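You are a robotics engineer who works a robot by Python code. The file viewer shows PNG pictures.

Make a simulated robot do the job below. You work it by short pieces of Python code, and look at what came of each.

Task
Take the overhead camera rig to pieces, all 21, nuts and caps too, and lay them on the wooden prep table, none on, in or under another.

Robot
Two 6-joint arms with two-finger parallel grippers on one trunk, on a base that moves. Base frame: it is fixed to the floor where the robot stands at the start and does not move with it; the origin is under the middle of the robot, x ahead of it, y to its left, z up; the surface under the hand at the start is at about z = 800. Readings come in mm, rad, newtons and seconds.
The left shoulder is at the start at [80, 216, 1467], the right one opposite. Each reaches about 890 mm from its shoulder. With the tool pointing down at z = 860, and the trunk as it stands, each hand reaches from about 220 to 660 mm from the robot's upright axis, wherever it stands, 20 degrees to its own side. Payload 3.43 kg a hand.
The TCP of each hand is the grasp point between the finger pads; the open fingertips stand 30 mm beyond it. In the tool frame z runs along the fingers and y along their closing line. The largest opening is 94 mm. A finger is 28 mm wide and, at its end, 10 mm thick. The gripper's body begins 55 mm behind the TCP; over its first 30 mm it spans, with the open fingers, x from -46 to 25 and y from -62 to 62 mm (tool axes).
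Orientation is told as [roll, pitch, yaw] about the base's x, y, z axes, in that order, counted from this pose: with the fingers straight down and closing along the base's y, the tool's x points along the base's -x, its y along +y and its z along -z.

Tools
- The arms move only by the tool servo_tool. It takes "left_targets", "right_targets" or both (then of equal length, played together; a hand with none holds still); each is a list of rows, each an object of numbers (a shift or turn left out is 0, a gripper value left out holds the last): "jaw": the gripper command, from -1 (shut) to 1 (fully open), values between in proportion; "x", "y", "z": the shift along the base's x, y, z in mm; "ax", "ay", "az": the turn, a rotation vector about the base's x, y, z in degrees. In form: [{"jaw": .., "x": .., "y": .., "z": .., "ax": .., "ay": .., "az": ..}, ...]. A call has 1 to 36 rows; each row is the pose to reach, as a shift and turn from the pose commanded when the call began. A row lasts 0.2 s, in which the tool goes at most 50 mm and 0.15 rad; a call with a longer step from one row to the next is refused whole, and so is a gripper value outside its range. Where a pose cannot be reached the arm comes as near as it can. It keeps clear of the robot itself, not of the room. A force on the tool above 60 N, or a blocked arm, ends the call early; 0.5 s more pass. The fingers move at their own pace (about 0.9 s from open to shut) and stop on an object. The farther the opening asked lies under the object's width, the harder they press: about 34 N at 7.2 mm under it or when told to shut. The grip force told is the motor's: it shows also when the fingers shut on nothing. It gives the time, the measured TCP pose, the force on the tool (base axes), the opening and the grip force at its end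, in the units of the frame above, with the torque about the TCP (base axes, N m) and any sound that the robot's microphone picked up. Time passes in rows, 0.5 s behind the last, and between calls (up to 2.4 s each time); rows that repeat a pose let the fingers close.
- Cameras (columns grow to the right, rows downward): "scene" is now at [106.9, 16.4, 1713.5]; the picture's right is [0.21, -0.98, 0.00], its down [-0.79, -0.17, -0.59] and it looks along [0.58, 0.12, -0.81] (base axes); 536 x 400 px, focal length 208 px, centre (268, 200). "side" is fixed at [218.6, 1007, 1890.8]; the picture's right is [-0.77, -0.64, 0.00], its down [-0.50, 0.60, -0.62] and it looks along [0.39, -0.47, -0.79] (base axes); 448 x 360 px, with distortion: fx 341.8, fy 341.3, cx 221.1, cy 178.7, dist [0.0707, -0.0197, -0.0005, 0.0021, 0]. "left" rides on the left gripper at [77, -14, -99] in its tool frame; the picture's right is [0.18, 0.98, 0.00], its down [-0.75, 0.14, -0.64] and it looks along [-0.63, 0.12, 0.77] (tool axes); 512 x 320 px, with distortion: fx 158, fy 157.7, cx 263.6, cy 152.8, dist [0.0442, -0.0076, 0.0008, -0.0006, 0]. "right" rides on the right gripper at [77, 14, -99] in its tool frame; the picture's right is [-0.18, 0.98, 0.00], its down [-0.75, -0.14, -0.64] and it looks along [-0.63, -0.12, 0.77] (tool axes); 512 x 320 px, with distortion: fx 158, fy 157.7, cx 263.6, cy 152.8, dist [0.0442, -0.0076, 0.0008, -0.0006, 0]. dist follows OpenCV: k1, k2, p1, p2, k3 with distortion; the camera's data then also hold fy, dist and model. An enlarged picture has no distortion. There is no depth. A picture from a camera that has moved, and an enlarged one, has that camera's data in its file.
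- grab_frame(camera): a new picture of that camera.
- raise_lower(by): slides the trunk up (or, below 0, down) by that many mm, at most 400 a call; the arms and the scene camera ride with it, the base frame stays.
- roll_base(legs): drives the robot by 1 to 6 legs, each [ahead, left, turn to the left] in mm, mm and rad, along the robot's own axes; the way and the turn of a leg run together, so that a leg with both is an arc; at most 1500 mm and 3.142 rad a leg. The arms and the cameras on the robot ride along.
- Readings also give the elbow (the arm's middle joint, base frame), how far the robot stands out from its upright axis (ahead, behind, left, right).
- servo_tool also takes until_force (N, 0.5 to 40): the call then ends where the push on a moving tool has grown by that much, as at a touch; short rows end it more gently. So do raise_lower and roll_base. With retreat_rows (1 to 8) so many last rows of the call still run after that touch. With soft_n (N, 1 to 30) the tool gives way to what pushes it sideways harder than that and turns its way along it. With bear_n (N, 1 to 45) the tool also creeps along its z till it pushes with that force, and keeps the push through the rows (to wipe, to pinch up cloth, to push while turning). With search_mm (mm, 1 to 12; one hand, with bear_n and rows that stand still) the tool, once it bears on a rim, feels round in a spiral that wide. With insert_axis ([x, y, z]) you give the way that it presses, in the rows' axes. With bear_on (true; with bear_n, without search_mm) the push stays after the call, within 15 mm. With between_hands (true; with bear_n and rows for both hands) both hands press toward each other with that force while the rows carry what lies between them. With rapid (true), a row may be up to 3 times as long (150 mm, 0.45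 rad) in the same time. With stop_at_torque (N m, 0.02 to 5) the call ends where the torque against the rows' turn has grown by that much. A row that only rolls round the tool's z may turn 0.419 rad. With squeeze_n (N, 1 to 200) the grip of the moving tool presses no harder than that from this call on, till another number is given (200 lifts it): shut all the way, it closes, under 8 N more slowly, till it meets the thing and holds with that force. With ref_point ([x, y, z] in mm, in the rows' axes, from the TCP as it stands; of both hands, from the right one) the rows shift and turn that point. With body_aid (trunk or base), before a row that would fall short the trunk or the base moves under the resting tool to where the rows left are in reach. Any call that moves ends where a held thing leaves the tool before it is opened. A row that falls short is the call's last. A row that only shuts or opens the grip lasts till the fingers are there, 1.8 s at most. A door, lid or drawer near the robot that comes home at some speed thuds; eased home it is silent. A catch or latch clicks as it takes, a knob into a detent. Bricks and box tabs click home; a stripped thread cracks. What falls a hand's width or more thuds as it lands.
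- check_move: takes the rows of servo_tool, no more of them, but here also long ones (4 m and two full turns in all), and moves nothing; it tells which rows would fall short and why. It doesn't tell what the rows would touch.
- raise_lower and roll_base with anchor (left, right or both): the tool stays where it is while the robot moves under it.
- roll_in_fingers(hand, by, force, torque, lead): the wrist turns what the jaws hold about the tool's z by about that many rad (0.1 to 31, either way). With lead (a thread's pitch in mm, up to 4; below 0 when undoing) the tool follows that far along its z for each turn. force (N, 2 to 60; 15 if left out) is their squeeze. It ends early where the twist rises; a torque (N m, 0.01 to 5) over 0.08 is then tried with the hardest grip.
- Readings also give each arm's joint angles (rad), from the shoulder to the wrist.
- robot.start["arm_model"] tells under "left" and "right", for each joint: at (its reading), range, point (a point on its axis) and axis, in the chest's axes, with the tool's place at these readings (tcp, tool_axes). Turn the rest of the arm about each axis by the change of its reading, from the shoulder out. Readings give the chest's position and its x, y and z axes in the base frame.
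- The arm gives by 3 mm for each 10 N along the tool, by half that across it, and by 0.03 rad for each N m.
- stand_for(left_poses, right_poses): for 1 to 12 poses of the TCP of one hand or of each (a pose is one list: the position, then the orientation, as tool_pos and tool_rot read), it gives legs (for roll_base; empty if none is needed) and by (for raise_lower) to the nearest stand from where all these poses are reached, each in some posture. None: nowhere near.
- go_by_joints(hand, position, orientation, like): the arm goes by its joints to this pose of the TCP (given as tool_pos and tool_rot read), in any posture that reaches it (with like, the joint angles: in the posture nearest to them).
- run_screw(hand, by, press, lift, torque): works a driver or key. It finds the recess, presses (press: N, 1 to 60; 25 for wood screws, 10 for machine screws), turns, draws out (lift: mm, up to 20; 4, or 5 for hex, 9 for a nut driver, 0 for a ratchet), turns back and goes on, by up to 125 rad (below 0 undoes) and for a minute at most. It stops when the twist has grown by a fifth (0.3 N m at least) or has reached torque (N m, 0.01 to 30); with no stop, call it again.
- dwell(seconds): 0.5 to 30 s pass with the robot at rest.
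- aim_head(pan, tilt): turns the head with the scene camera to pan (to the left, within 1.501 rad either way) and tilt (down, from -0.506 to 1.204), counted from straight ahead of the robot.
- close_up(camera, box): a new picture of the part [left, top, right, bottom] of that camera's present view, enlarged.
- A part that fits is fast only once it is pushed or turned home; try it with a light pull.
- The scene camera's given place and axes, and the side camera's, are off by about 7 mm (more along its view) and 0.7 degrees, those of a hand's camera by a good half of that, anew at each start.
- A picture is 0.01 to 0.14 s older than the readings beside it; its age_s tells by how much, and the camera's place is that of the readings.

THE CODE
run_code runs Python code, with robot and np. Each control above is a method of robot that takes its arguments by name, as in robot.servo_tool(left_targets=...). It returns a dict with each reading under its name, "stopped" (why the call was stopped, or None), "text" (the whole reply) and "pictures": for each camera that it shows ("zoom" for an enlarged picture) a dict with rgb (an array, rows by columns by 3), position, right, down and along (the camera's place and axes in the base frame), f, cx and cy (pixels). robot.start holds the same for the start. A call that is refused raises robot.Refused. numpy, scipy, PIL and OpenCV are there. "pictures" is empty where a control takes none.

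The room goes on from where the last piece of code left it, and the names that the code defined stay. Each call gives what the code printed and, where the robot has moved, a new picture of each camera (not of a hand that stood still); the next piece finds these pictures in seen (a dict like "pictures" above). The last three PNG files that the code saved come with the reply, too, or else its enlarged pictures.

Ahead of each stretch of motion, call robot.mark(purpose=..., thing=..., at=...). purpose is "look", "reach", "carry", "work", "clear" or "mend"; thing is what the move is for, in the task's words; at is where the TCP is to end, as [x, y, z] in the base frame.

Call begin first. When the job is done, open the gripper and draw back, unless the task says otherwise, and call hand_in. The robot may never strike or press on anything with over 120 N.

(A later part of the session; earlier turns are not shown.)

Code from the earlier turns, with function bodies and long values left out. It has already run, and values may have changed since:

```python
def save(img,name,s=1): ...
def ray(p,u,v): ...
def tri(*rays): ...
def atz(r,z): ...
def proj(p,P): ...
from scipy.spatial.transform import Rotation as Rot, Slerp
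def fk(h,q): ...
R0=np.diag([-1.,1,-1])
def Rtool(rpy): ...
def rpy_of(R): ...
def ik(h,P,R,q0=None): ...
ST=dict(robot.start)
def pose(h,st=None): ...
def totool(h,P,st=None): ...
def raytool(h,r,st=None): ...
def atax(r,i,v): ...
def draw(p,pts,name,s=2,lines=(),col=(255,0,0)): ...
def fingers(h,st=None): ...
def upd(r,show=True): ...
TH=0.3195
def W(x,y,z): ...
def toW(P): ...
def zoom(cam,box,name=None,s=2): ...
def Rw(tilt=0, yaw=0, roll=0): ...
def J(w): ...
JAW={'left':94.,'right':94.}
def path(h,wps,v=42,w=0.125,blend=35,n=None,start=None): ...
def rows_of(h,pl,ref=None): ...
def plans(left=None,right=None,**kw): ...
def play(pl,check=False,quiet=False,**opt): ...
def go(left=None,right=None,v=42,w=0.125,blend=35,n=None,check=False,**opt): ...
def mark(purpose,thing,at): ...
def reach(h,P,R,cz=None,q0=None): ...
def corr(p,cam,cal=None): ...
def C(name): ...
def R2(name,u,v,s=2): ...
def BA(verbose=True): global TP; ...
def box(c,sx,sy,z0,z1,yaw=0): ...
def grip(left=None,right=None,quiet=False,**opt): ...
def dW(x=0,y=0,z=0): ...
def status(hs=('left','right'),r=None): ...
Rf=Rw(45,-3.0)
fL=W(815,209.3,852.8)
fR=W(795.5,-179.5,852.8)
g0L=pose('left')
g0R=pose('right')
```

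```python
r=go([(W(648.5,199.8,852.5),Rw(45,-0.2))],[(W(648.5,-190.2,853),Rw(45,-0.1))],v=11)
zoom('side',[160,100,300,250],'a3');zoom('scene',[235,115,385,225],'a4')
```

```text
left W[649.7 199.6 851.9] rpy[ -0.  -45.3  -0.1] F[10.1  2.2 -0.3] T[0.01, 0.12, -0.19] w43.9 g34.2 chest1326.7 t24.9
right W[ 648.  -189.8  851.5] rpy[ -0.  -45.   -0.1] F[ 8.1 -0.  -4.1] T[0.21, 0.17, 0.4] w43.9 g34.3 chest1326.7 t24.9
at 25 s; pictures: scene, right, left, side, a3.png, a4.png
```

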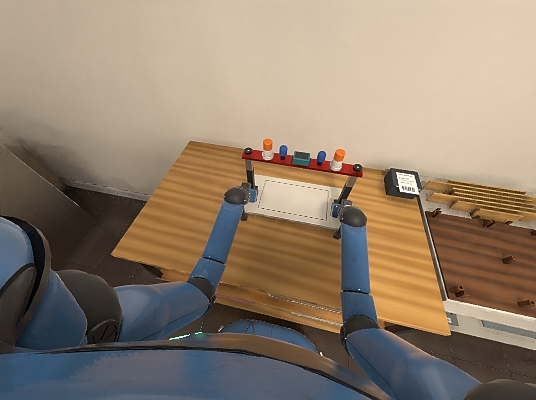

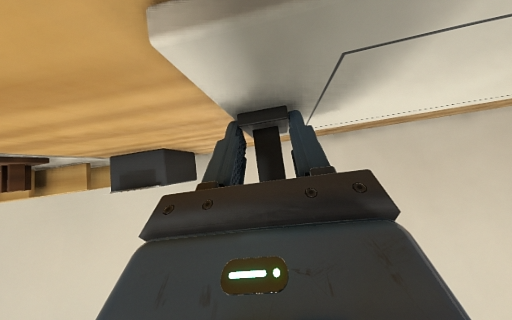

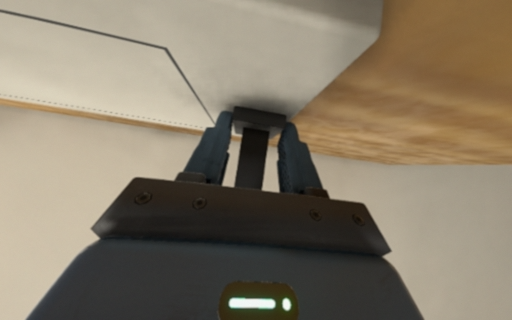

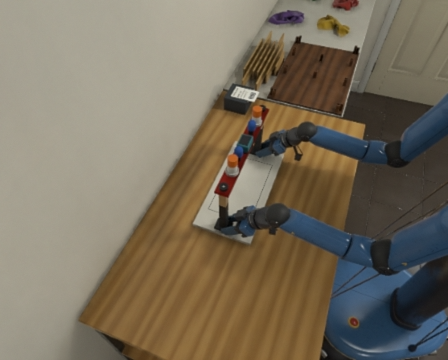

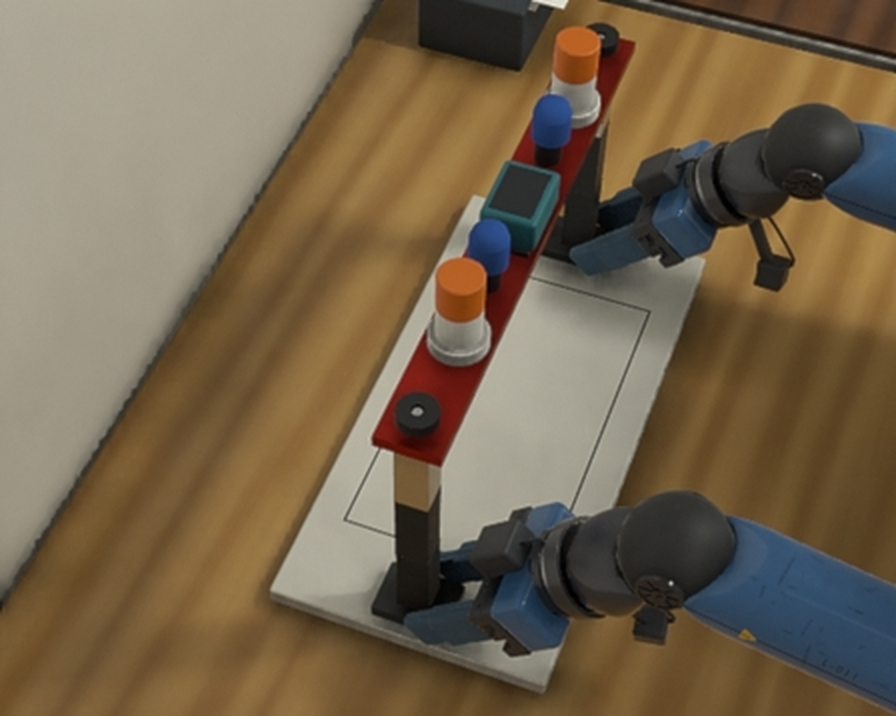

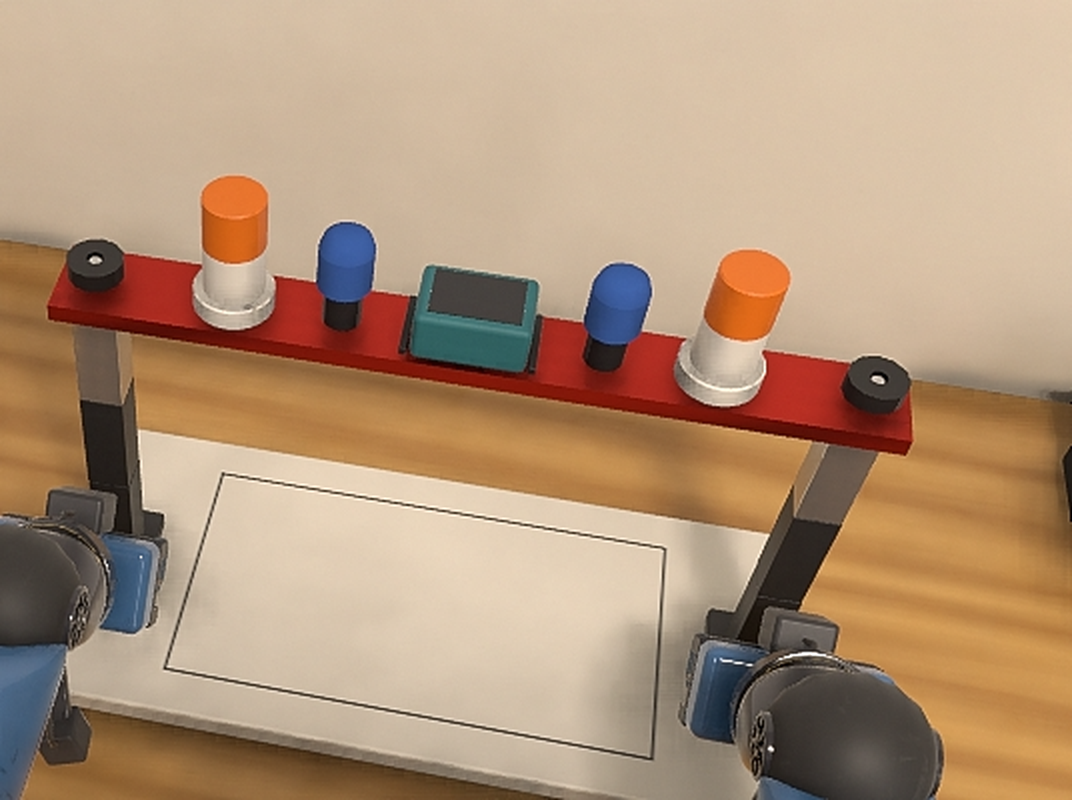

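```python
mark('clear','overhead camera rig feet',W(580,195,925))
grip(62,62,quiet=True)
r=go([(W(615,199.6,885),None),(W(585,165,935),Rw(35))],[(W(615,-189.8,885),None),(W(585,-155,935),Rw(35))],v=30)
mark('reach','lamp caps',W(672,126,1115))
r=upd(robot.raise_lower(by=178),False); status(r=r)
zoom('scene',[252,165,322,217],'a5');zoom('scene',[295,172,365,224],'b5');zoom('side',[195,100,290,200],'c5')
```

```text
left W[582.9 162.5 935.6] rpy[  0.1 -35.1  -0.1] F[-0.2 -0.8 -0.7] T[0.0, -0.03, 0.0] w61.4 g0.0 chest1327.5 t29.9
right W[ 583.4 -156.3  941.2] rpy[ -0.1 -34.8  -0. ] F[-0.4 -0.7 -0.8] T[0.01, -0.01, -0.01] w61.9 g0.1 chest1327.5 t29.9
left W[ 582.7  164.5 1115.5] rpy[  0.1 -35.1  -0.1] F[ 0.3  0.9 -0.6] T[-0.01, -0.01, -0.02] w61.4 g0.1 chest1505.6 t32.6
right W[ 581.4 -153.9 1118.8] rpy[ -0.1 -34.8  -0. ] F[ 0.2  0.2 -0.2] T[-0.01, 0.01, -0.02] w61.9 g0.0 chest1505.6 t32.6
at 33 s; pictures: scene, right, left, side, a5.png, b5.png, c5.png
```

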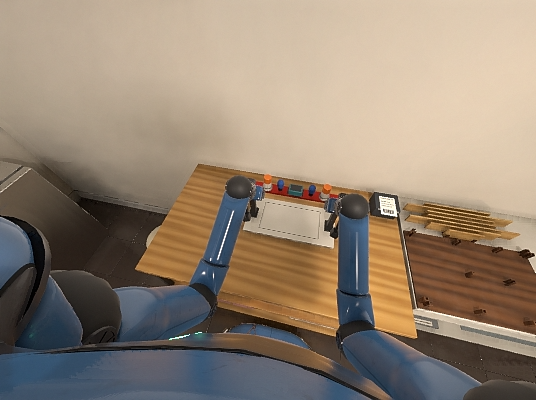

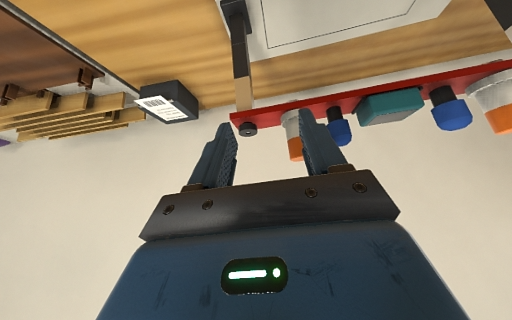

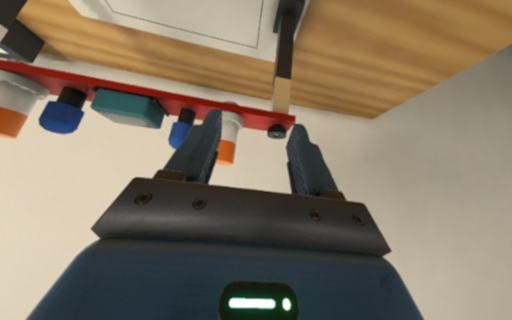

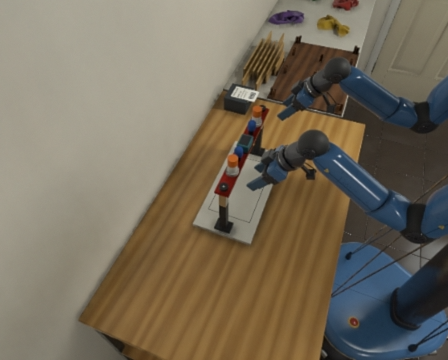

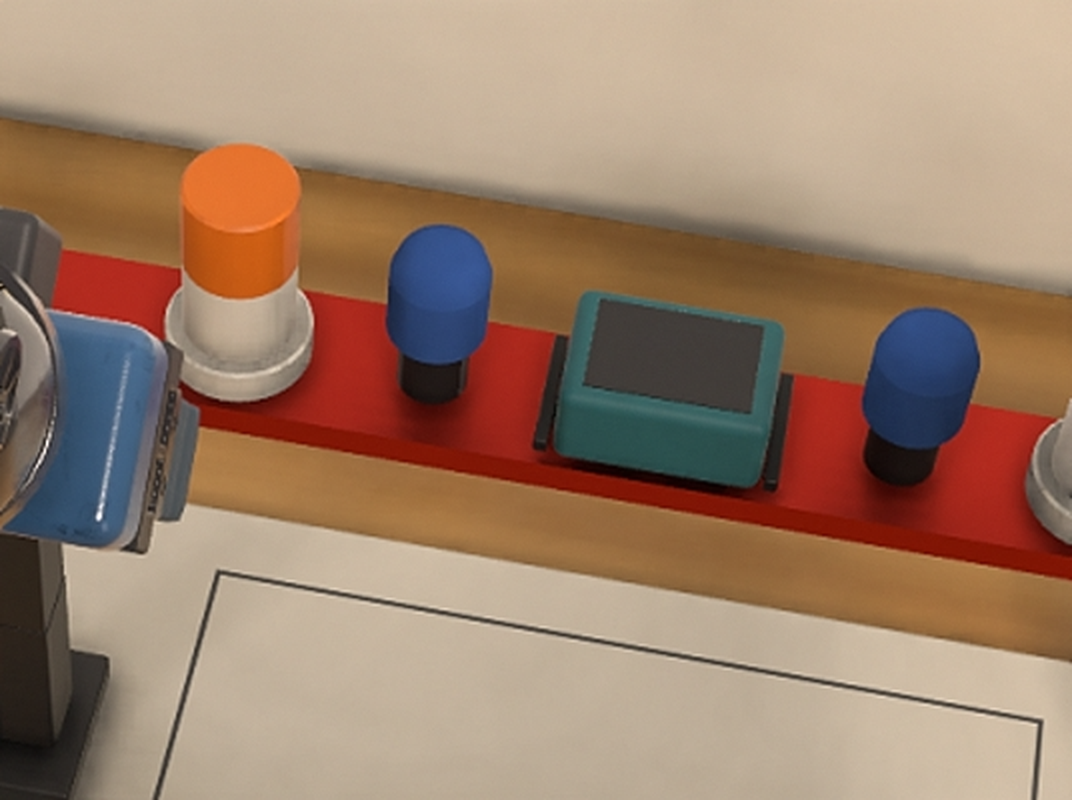

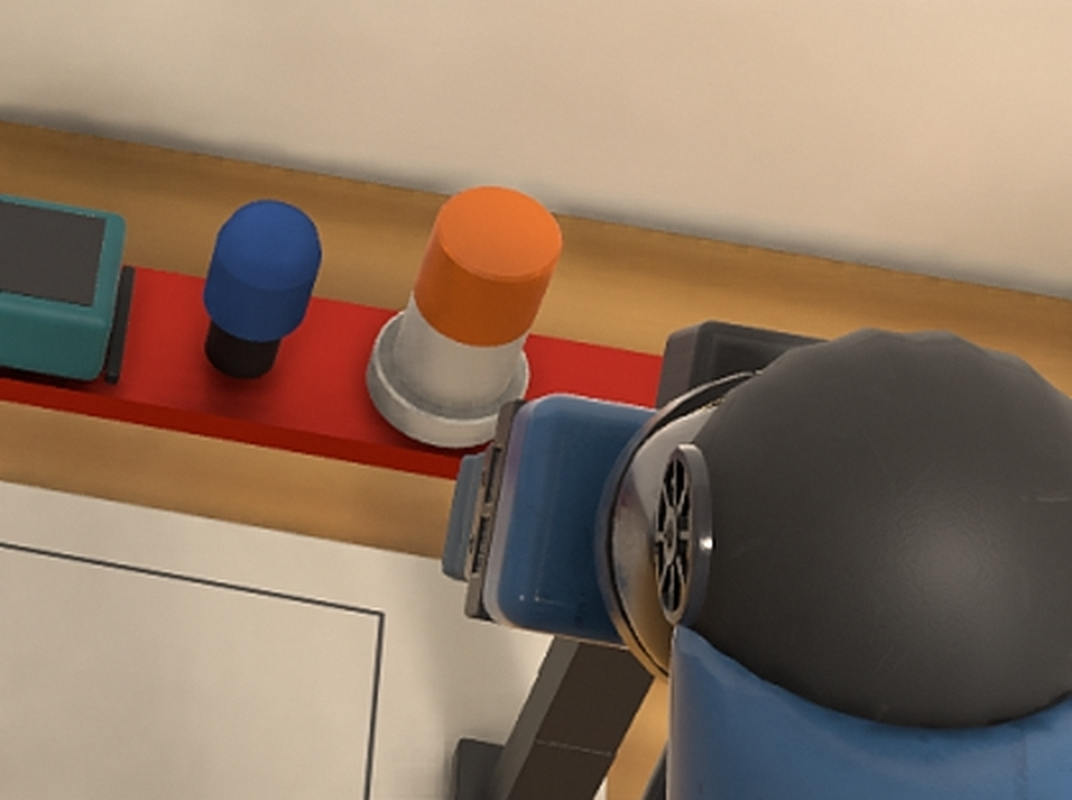

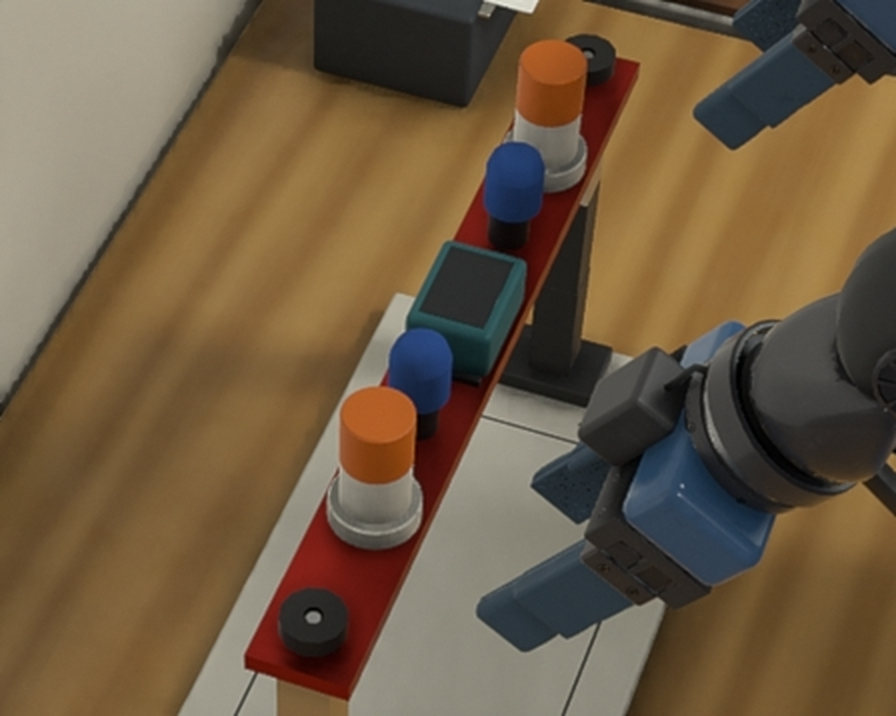

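```python
def T(*obs):
    P,e=tri(*[R2(*o) for o in obs]); return toW(P),e
print('capL',T(('a5',241,188),('c5',378,414)))
print('capR',T(('b5',498,231),('c5',553,63)))
print('cFL',T(('a5',583,384),('c5',474,326)),'cFR',T(('a5',752,413),('c5',510,263)))
print('cBL',T(('a5',599,299),('c5',419,311)),'cBR',T(('a5',764,326),('c5',457,248)))
print('nutL',toW(atz(R2('c5',313,615),1058.3)),'nutR',toW(atz(R2('c5',589,52),1058.3)))
print('lBL',toW(atz(R2('a5',217,571),818.8)),'lBR',toW(atz(R2('a5',1041,720),818.8)))
def cyl(c,r,z0,z1):
    a=np.linspace(0,2*np.pi,33)
    return [[W(c[0]+r*np.cos(t),c[1]+r*np.sin(t),z) for t in a] for z in (z0,z1)]
zoom('right',[215,75,375,175],'r7');zoom('left',[150,80,310,180],'l7');
```

```text
capL (array([ 679.8,  125.9, 1109.3]), array([0.2, 0.2]))
capR (array([ 679.5, -116.5, 1109.5]), array([0.1, 0.1]))
cFL (array([ 667.5,   26.8, 1069.4]), array([1.8, 1.8])) cFR (array([ 665.8,  -18.8, 1069.6]), array([0.6, 0.6]))
cBL (array([ 694.8,   27.6, 1071.6]), array([0.2, 0.2])) cBR (array([ 692.6,  -17.6, 1072.8]), array([0.9, 0.9]))
nutL [ 680.9  199.  1058.3] nutR [ 679.3 -190.6 1058.3]
lBL [758.8 150.9 818.8] lBR [ 758.6 -140.9  818.8]
at 33 s; pictures: r7.png, l7.png
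```

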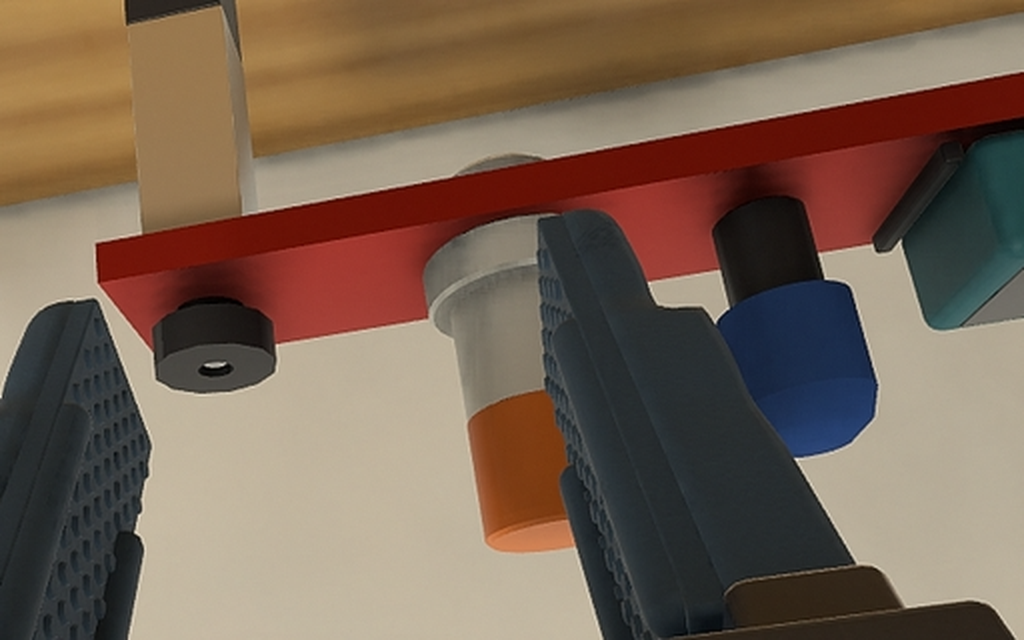

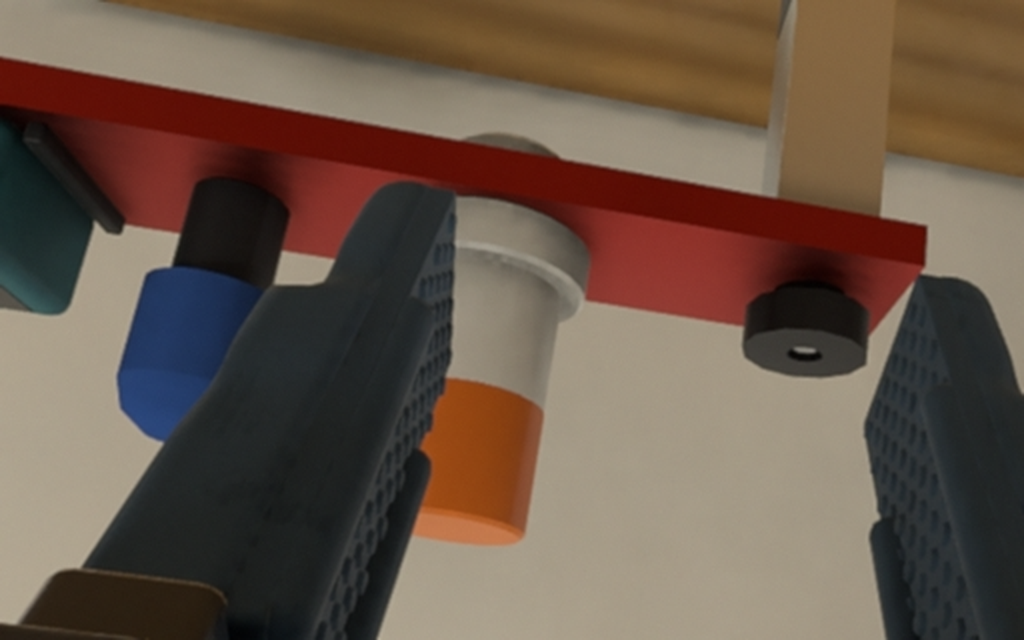

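```python
print('nutL',T(('c5',313,615),('l7',805,354)),'nutR',T(('c5',589,52),('r7',215,369)))
XC,YC=679.6,4.6
def model():
    L=box((XC,YC),47.5,428,1033.2,1043)+box((XC,YC),40,56,1043,1071)
    for s in (1,-1):
        L+=cyl((XC,YC+s*194.6),14,1048,1058.3)+cyl((XC,YC+s*121.3),15.5,1081,1109.3)+cyl((XC,YC+s*121.3),21,1043,1054)
        L+=cyl((XC,YC+s*65),9.5,1043,1066)+cyl((XC,YC+s*65),13.5,1066,1087)+cyl((XC,YC+s*65),9,1095,1095)
    return L
for k in ('r7','l7','a5'): draw(C(k),[],k+'.png',lines=model())
```

```text
nutL (array([ 681.4,  198.1, 1058.8]), array([1.2, 1.2])) nutR (array([ 679.4, -191. , 1057.8]), array([0.2, 0.2]))
at 33 s; pictures: r7.png, l7.png, a5.png
```

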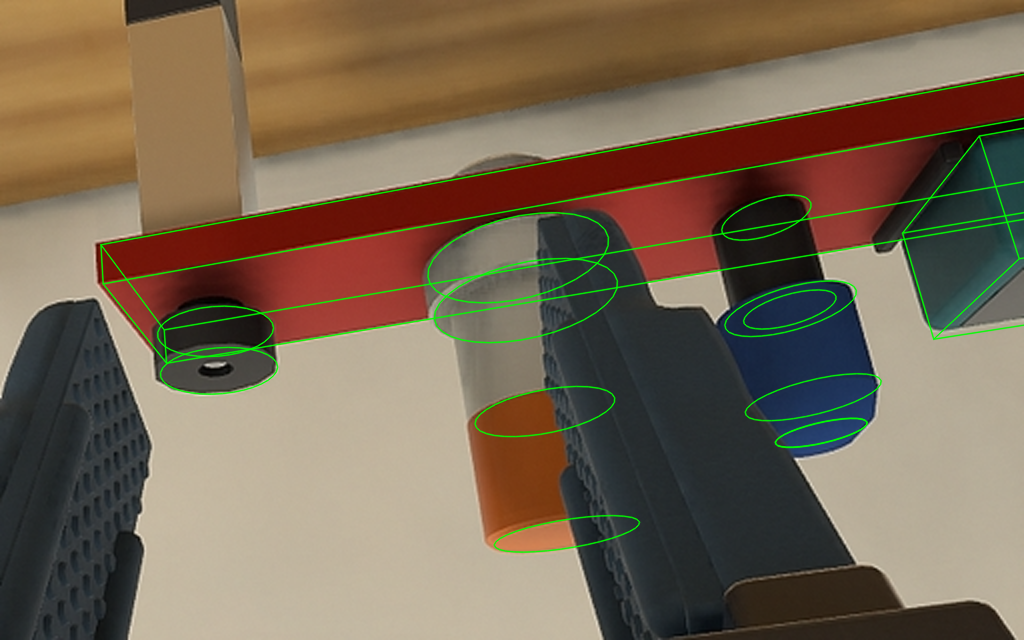

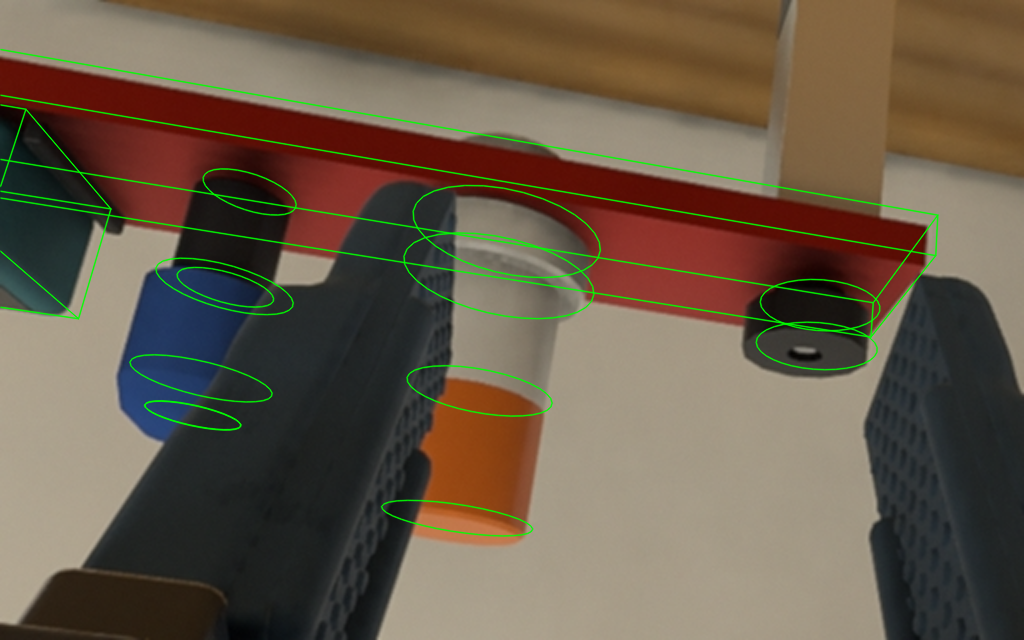

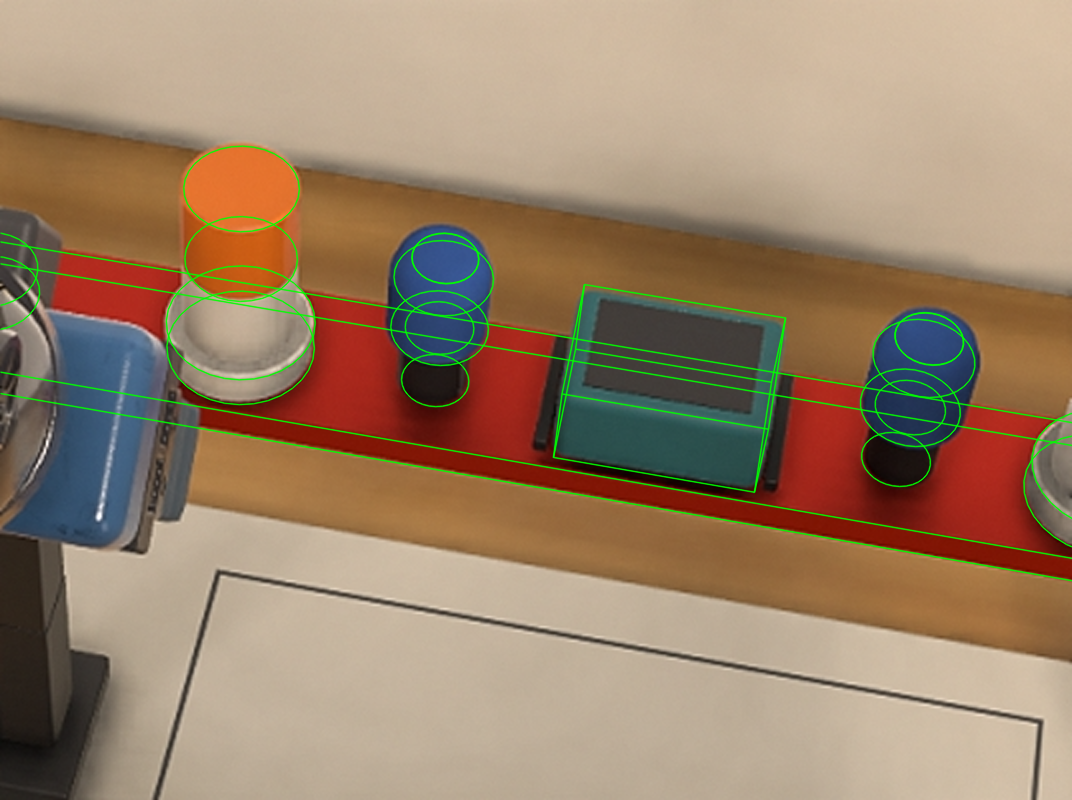

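```python
CMD={h:pose(h) for h in('left','right')}
def resync(h,a=1.0):
    p,R=pose(h); c,Rc=CMD[h]
    CMD[h]=(c+a*(p-c),Rot.from_rotvec(a*Rot.from_matrix(R@Rc.T).as_rotvec()).as_matrix()@Rc)
def plans(left=None,right=None,**kw):
    d={h:w for h,w in (('left',left),('right',right)) if w}
    pl={h:path(h,w,start=CMD[h],**kw) for h,w in d.items()}
    kw['n']=max(len(p) for p in pl.values())
    return {h:path(h,w,start=CMD[h],**kw) for h,w in d.items()}
def play(pl,check=False,quiet=False,**opt):
    N=max(len(p) for p in pl.values()); pl={h:p+[p[-1]]*(N-len(p)) for h,p in pl.items()}
    if check:
        k=int(np.ceil(N/35)); idx=list(range(N-1,-1,-k))[::-1]
        r=robot.check_move(**{h+'_targets':rows_of(h,[p[i] for i in idx],CMD[h]) for h,p in pl.items()}); print(N,'rows:',r['text']); return r
    for i in range(0,N,36):
        r=robot.servo_tool(**{h+'_targets':rows_of(h,p[i:i+36],CMD[h]) for h,p in pl.items()},**opt); upd(r,False)
        for h,p in pl.items():
            CMD[h]=p[min(i+35,N-1)][:2]; JAW[h]=p[min(i+35,N-1)][2]
            err=np.linalg.norm(pose(h)[0]-CMD[h][0]); F=np.linalg.norm(ST[h+'_wrist_force'])
            if r['stopped']: resync(h)
            elif F<2.5: resync(h,0.3 if err<3.5 else 0.85)
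        if r['stopped']: break
    if not quiet or r['stopped']: status(list(pl),r)
    return r
def ok(pl):
    r=robot.check_move(**{h+'_targets':rows_of(h,p[::-1][::int(np.ceil(len(p)/35))][::-1],CMD[h]) for h,p in pl.items()})
    if 'every row is in reach' not in r['text']: print(r['text']); return False
    return True
def go(left=None,right=None,v=42,w=0.125,blend=35,n=None,check=False,**opt):
    pl=plans(left,right,v=v,w=w,blend=blend,n=n)
    if not check: assert ok(pl)
    return play(pl,check=check,**opt)
def rel(h,x=0,y=0,z=0): return CMD[h][0]+dW(x,y,z)
yc=YC-121.5
mark('reach','right lamp cap',W(XC,yc,1114))
r=go(right=[(W(632,yc,1121),Rw(13),48),(W(XC,yc,1114),Rw(0))],v=30,blend=15)
zoom('right',[160,50,370,190],'r8');draw(C('r8'),[],'r8.png',lines=model())
```

```text
right W[ 681.2 -116.7 1114.5] rpy[ 0.1  0.2 -0.2] F[-0.3  0.4 -0.2] T[-0.03, 0.03, 0.01] w47.8 g0.0 chest1505.7 t34.7
at 35 s; pictures: scene, right, side, r8.png
```

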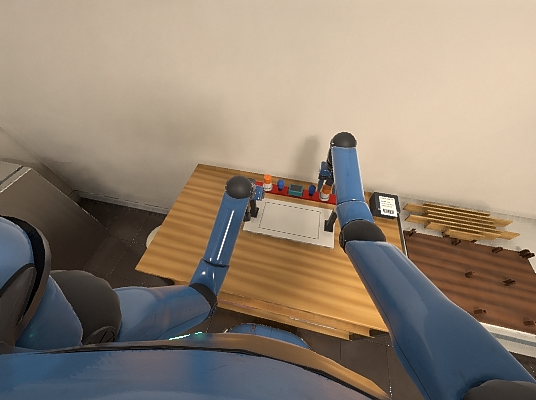

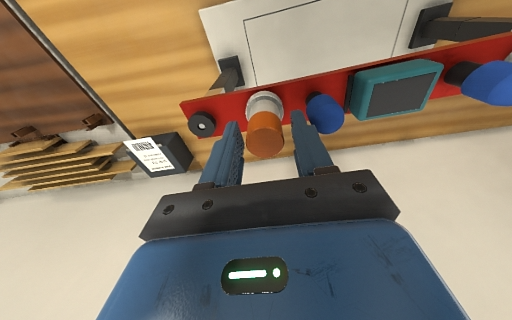

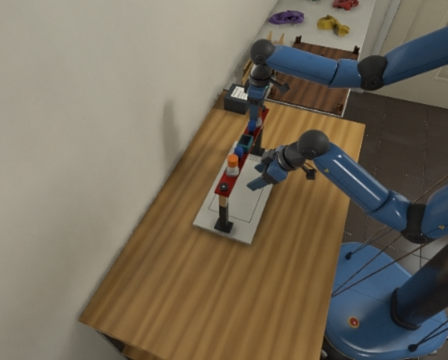

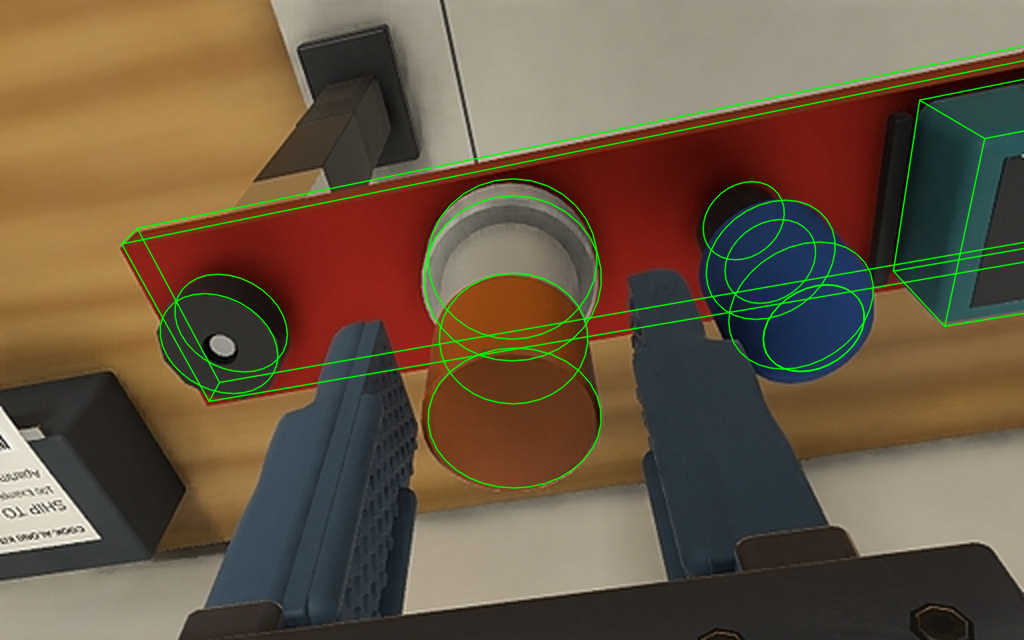

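```python
grip(right=0)
mark('work','right lamp cap',rel('right',z=14))
r=go(right=[(rel('right',z=14),None)],v=2.5,until_force=12)
zoom('right',[160,50,370,190],'r8');zoom('left',[0,40,160,150],'l8');zoom('side',[225,85,290,150],'c6')
```

```text
right W[ 682.  -117.1 1114.6] rpy[ 0.1  0.3 -0.2] F[-1.1 -0.5  1. ] T[-0.01, 0.04, -0.02] w31.5 g33.9 chest1505.7 t35.7
right W[ 679.7 -118.  1129. ] rpy[ 0.1  0.1 -0.2] F[ 0.2  0.5 -0.4] T[0.01, -0.09, 0.02] w31.5 g33.9 chest1505.7 t38.1
at 38 s; pictures: scene, right, side, r8.png, l8.png, c6.png
```

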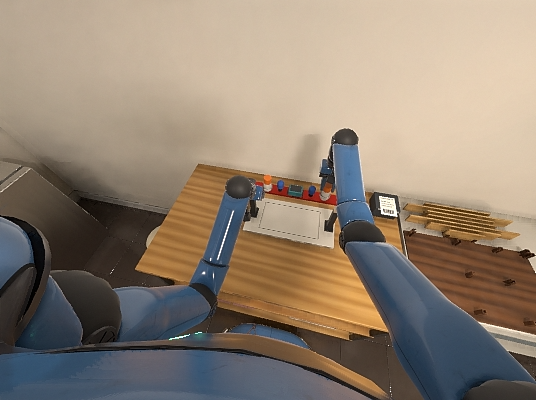

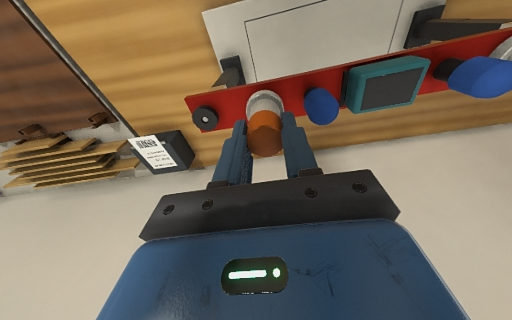

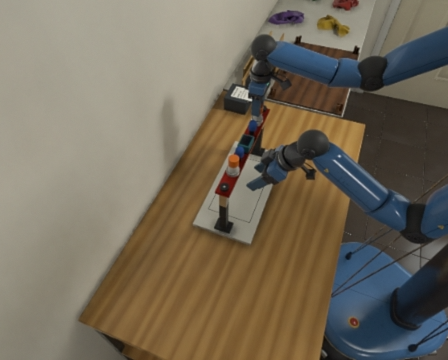

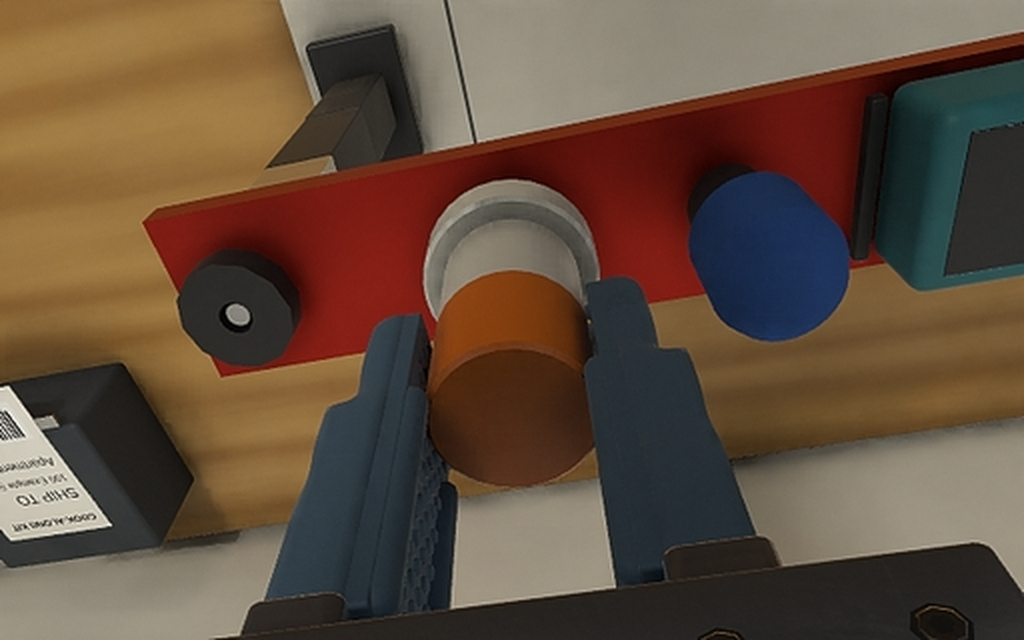

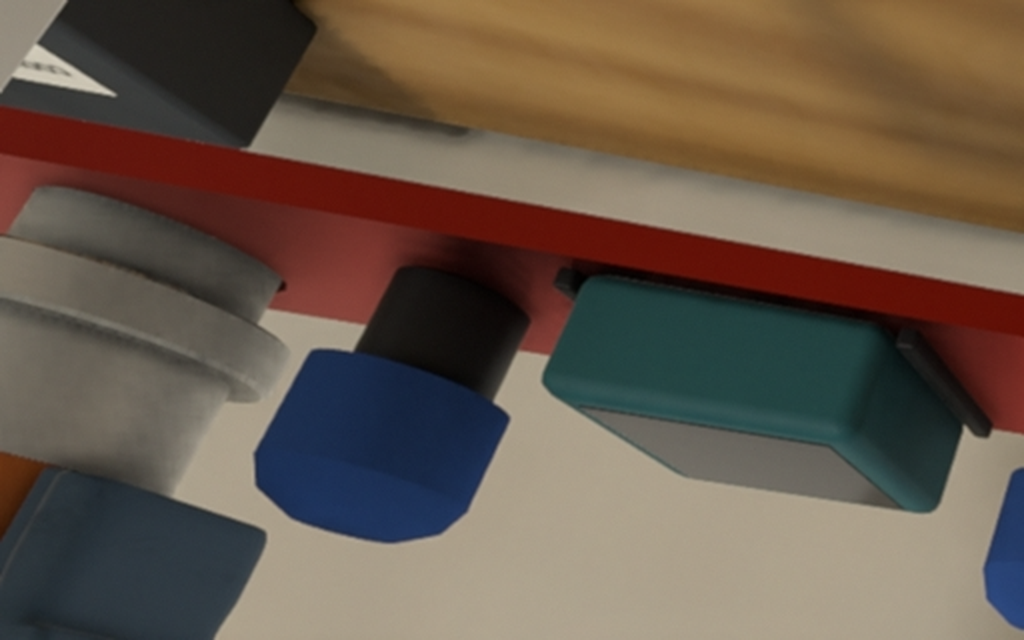

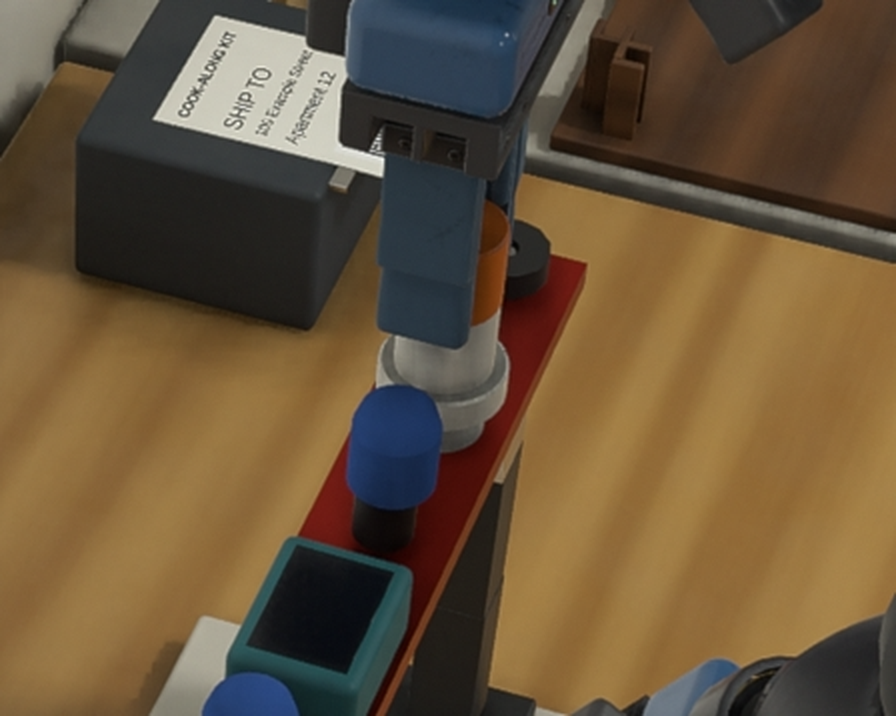

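```python
def Rx(a,tilt=0): return (Rot.from_euler('z',TH)*Rot.from_euler('x',a,degrees=True)*Rot.from_euler('y',-tilt,degrees=True)).as_matrix()@R0
MX,MZ=450,1000
mark('carry','right lamp',W(MX,-40,MZ))
r=go(left=[(W(540,175,1085),Rx(-30,20),58),(W(MX,105,MZ),Rx(-90))],
     right=[(W(680,yc,1148),None),(W(610,yc,1143),Rw(11)),(W(MX,-40,MZ),Rx(90))],v=36,blend=[12,35,35])
zoom('right',[160,50,370,190],'r8');zoom('left',[160,30,370,190],'l8');zoom('scene',[255,215,335,275],'c6')
```

```text
left W[447.9 104.7 998.5] rpy[-90.3   0.    0.3] F[0.5 0.3 0. ] T[0.0, 0.0, -0.01] w57.8 g0.2 chest1505.7 t42.1
right W[450.6 -41.5 999. ] rpy[89.7 -0.1  0. ] F[-0.2  0.6 -1.2] T[-0.06, -0.02, -0.01] w31.5 g33.7 chest1505.7 t42.1
at 42 s; pictures: scene, right, left, side, r8.png, l8.png, c6.png
```

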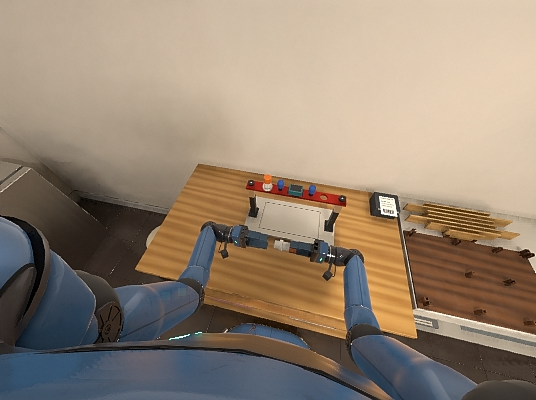

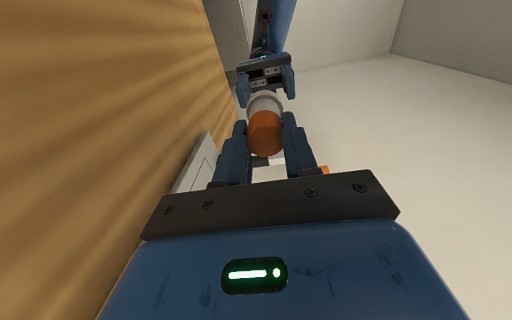

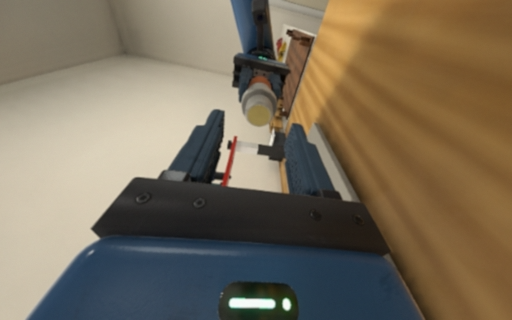

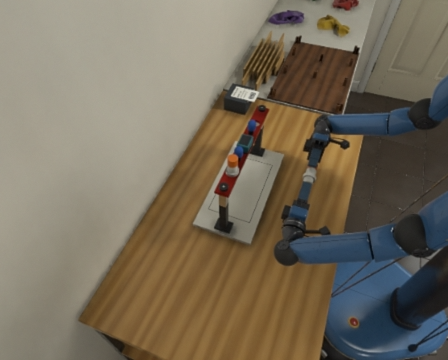

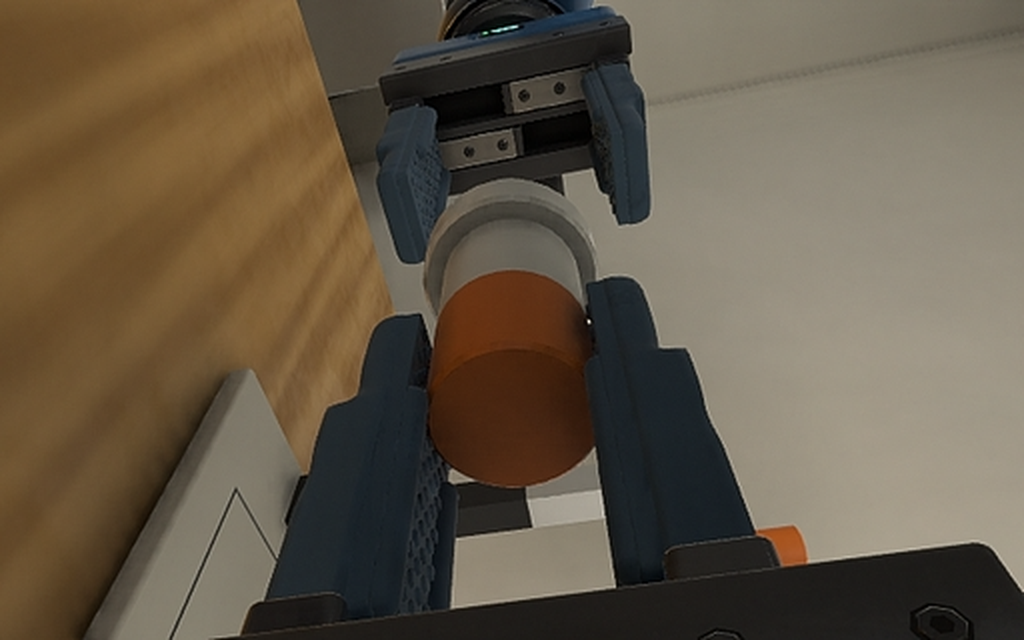

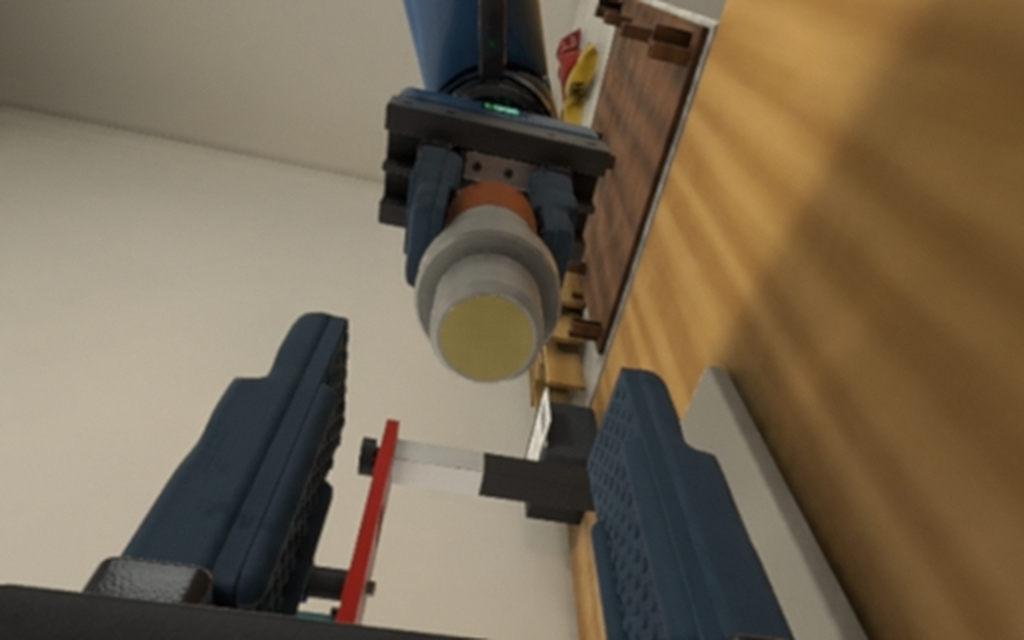

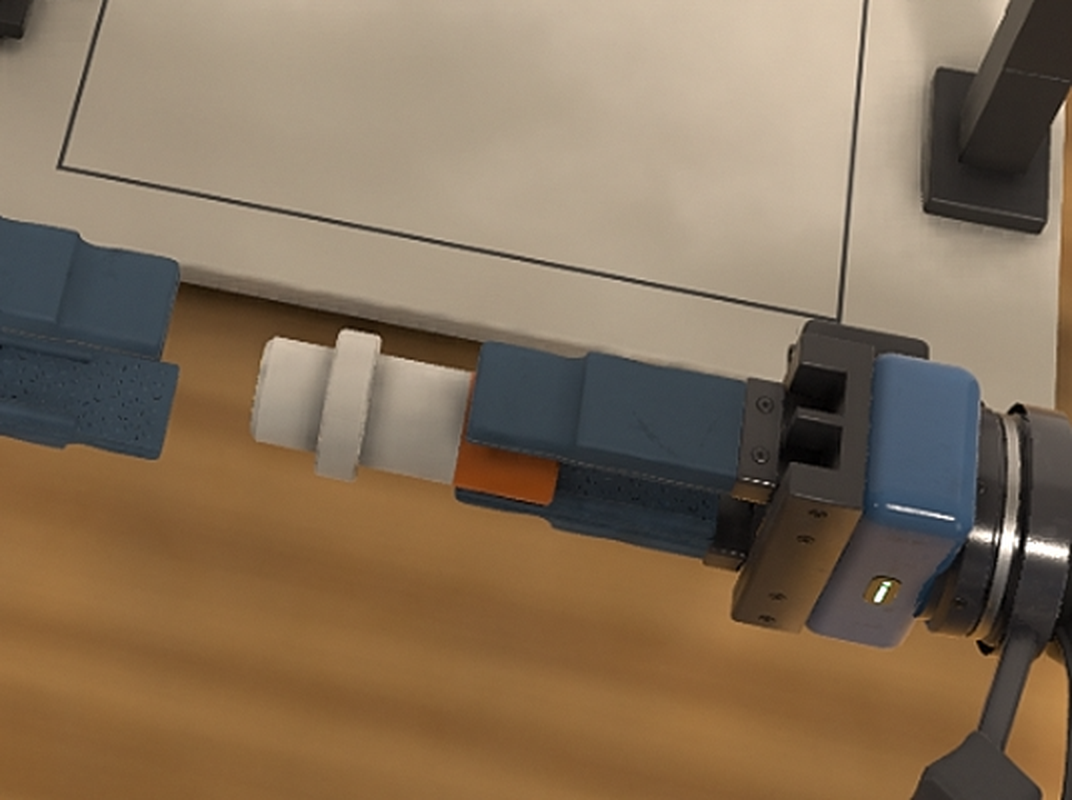

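```python
def tcyl(h,r,z0,z1,x=0,y=0):
    p,R=pose(h); a=np.linspace(0,2*np.pi,33)
    return [[p+R@[x+r*np.cos(t),y+r*np.sin(t),z] for t in a] for z in (z0,z1)]
lampm=lambda h,x=1: tcyl(h,16,5,33,x)+tcyl(h,21,61,71.3,x)+tcyl(h,14.5,71.3,90,x)+tcyl(h,12,92,92,x)
zoom('side',[285,150,335,205],'c7')
for k in('l8','c6','c7'): draw(C(k),[],k+'.png',lines=lampm('right'))
print(T(('l8',487,335),('c6',266,390)), toW(CMD['left'][0]),toW(CMD['right'][0]))
```

```text
(array([447.1,  47. , 997.7]), array([1., 1.])) [449.4 104.9 999.5] [450.2 -40.5 999.7]
at 42 s; pictures: l8.png, c6.png, c7.png
```

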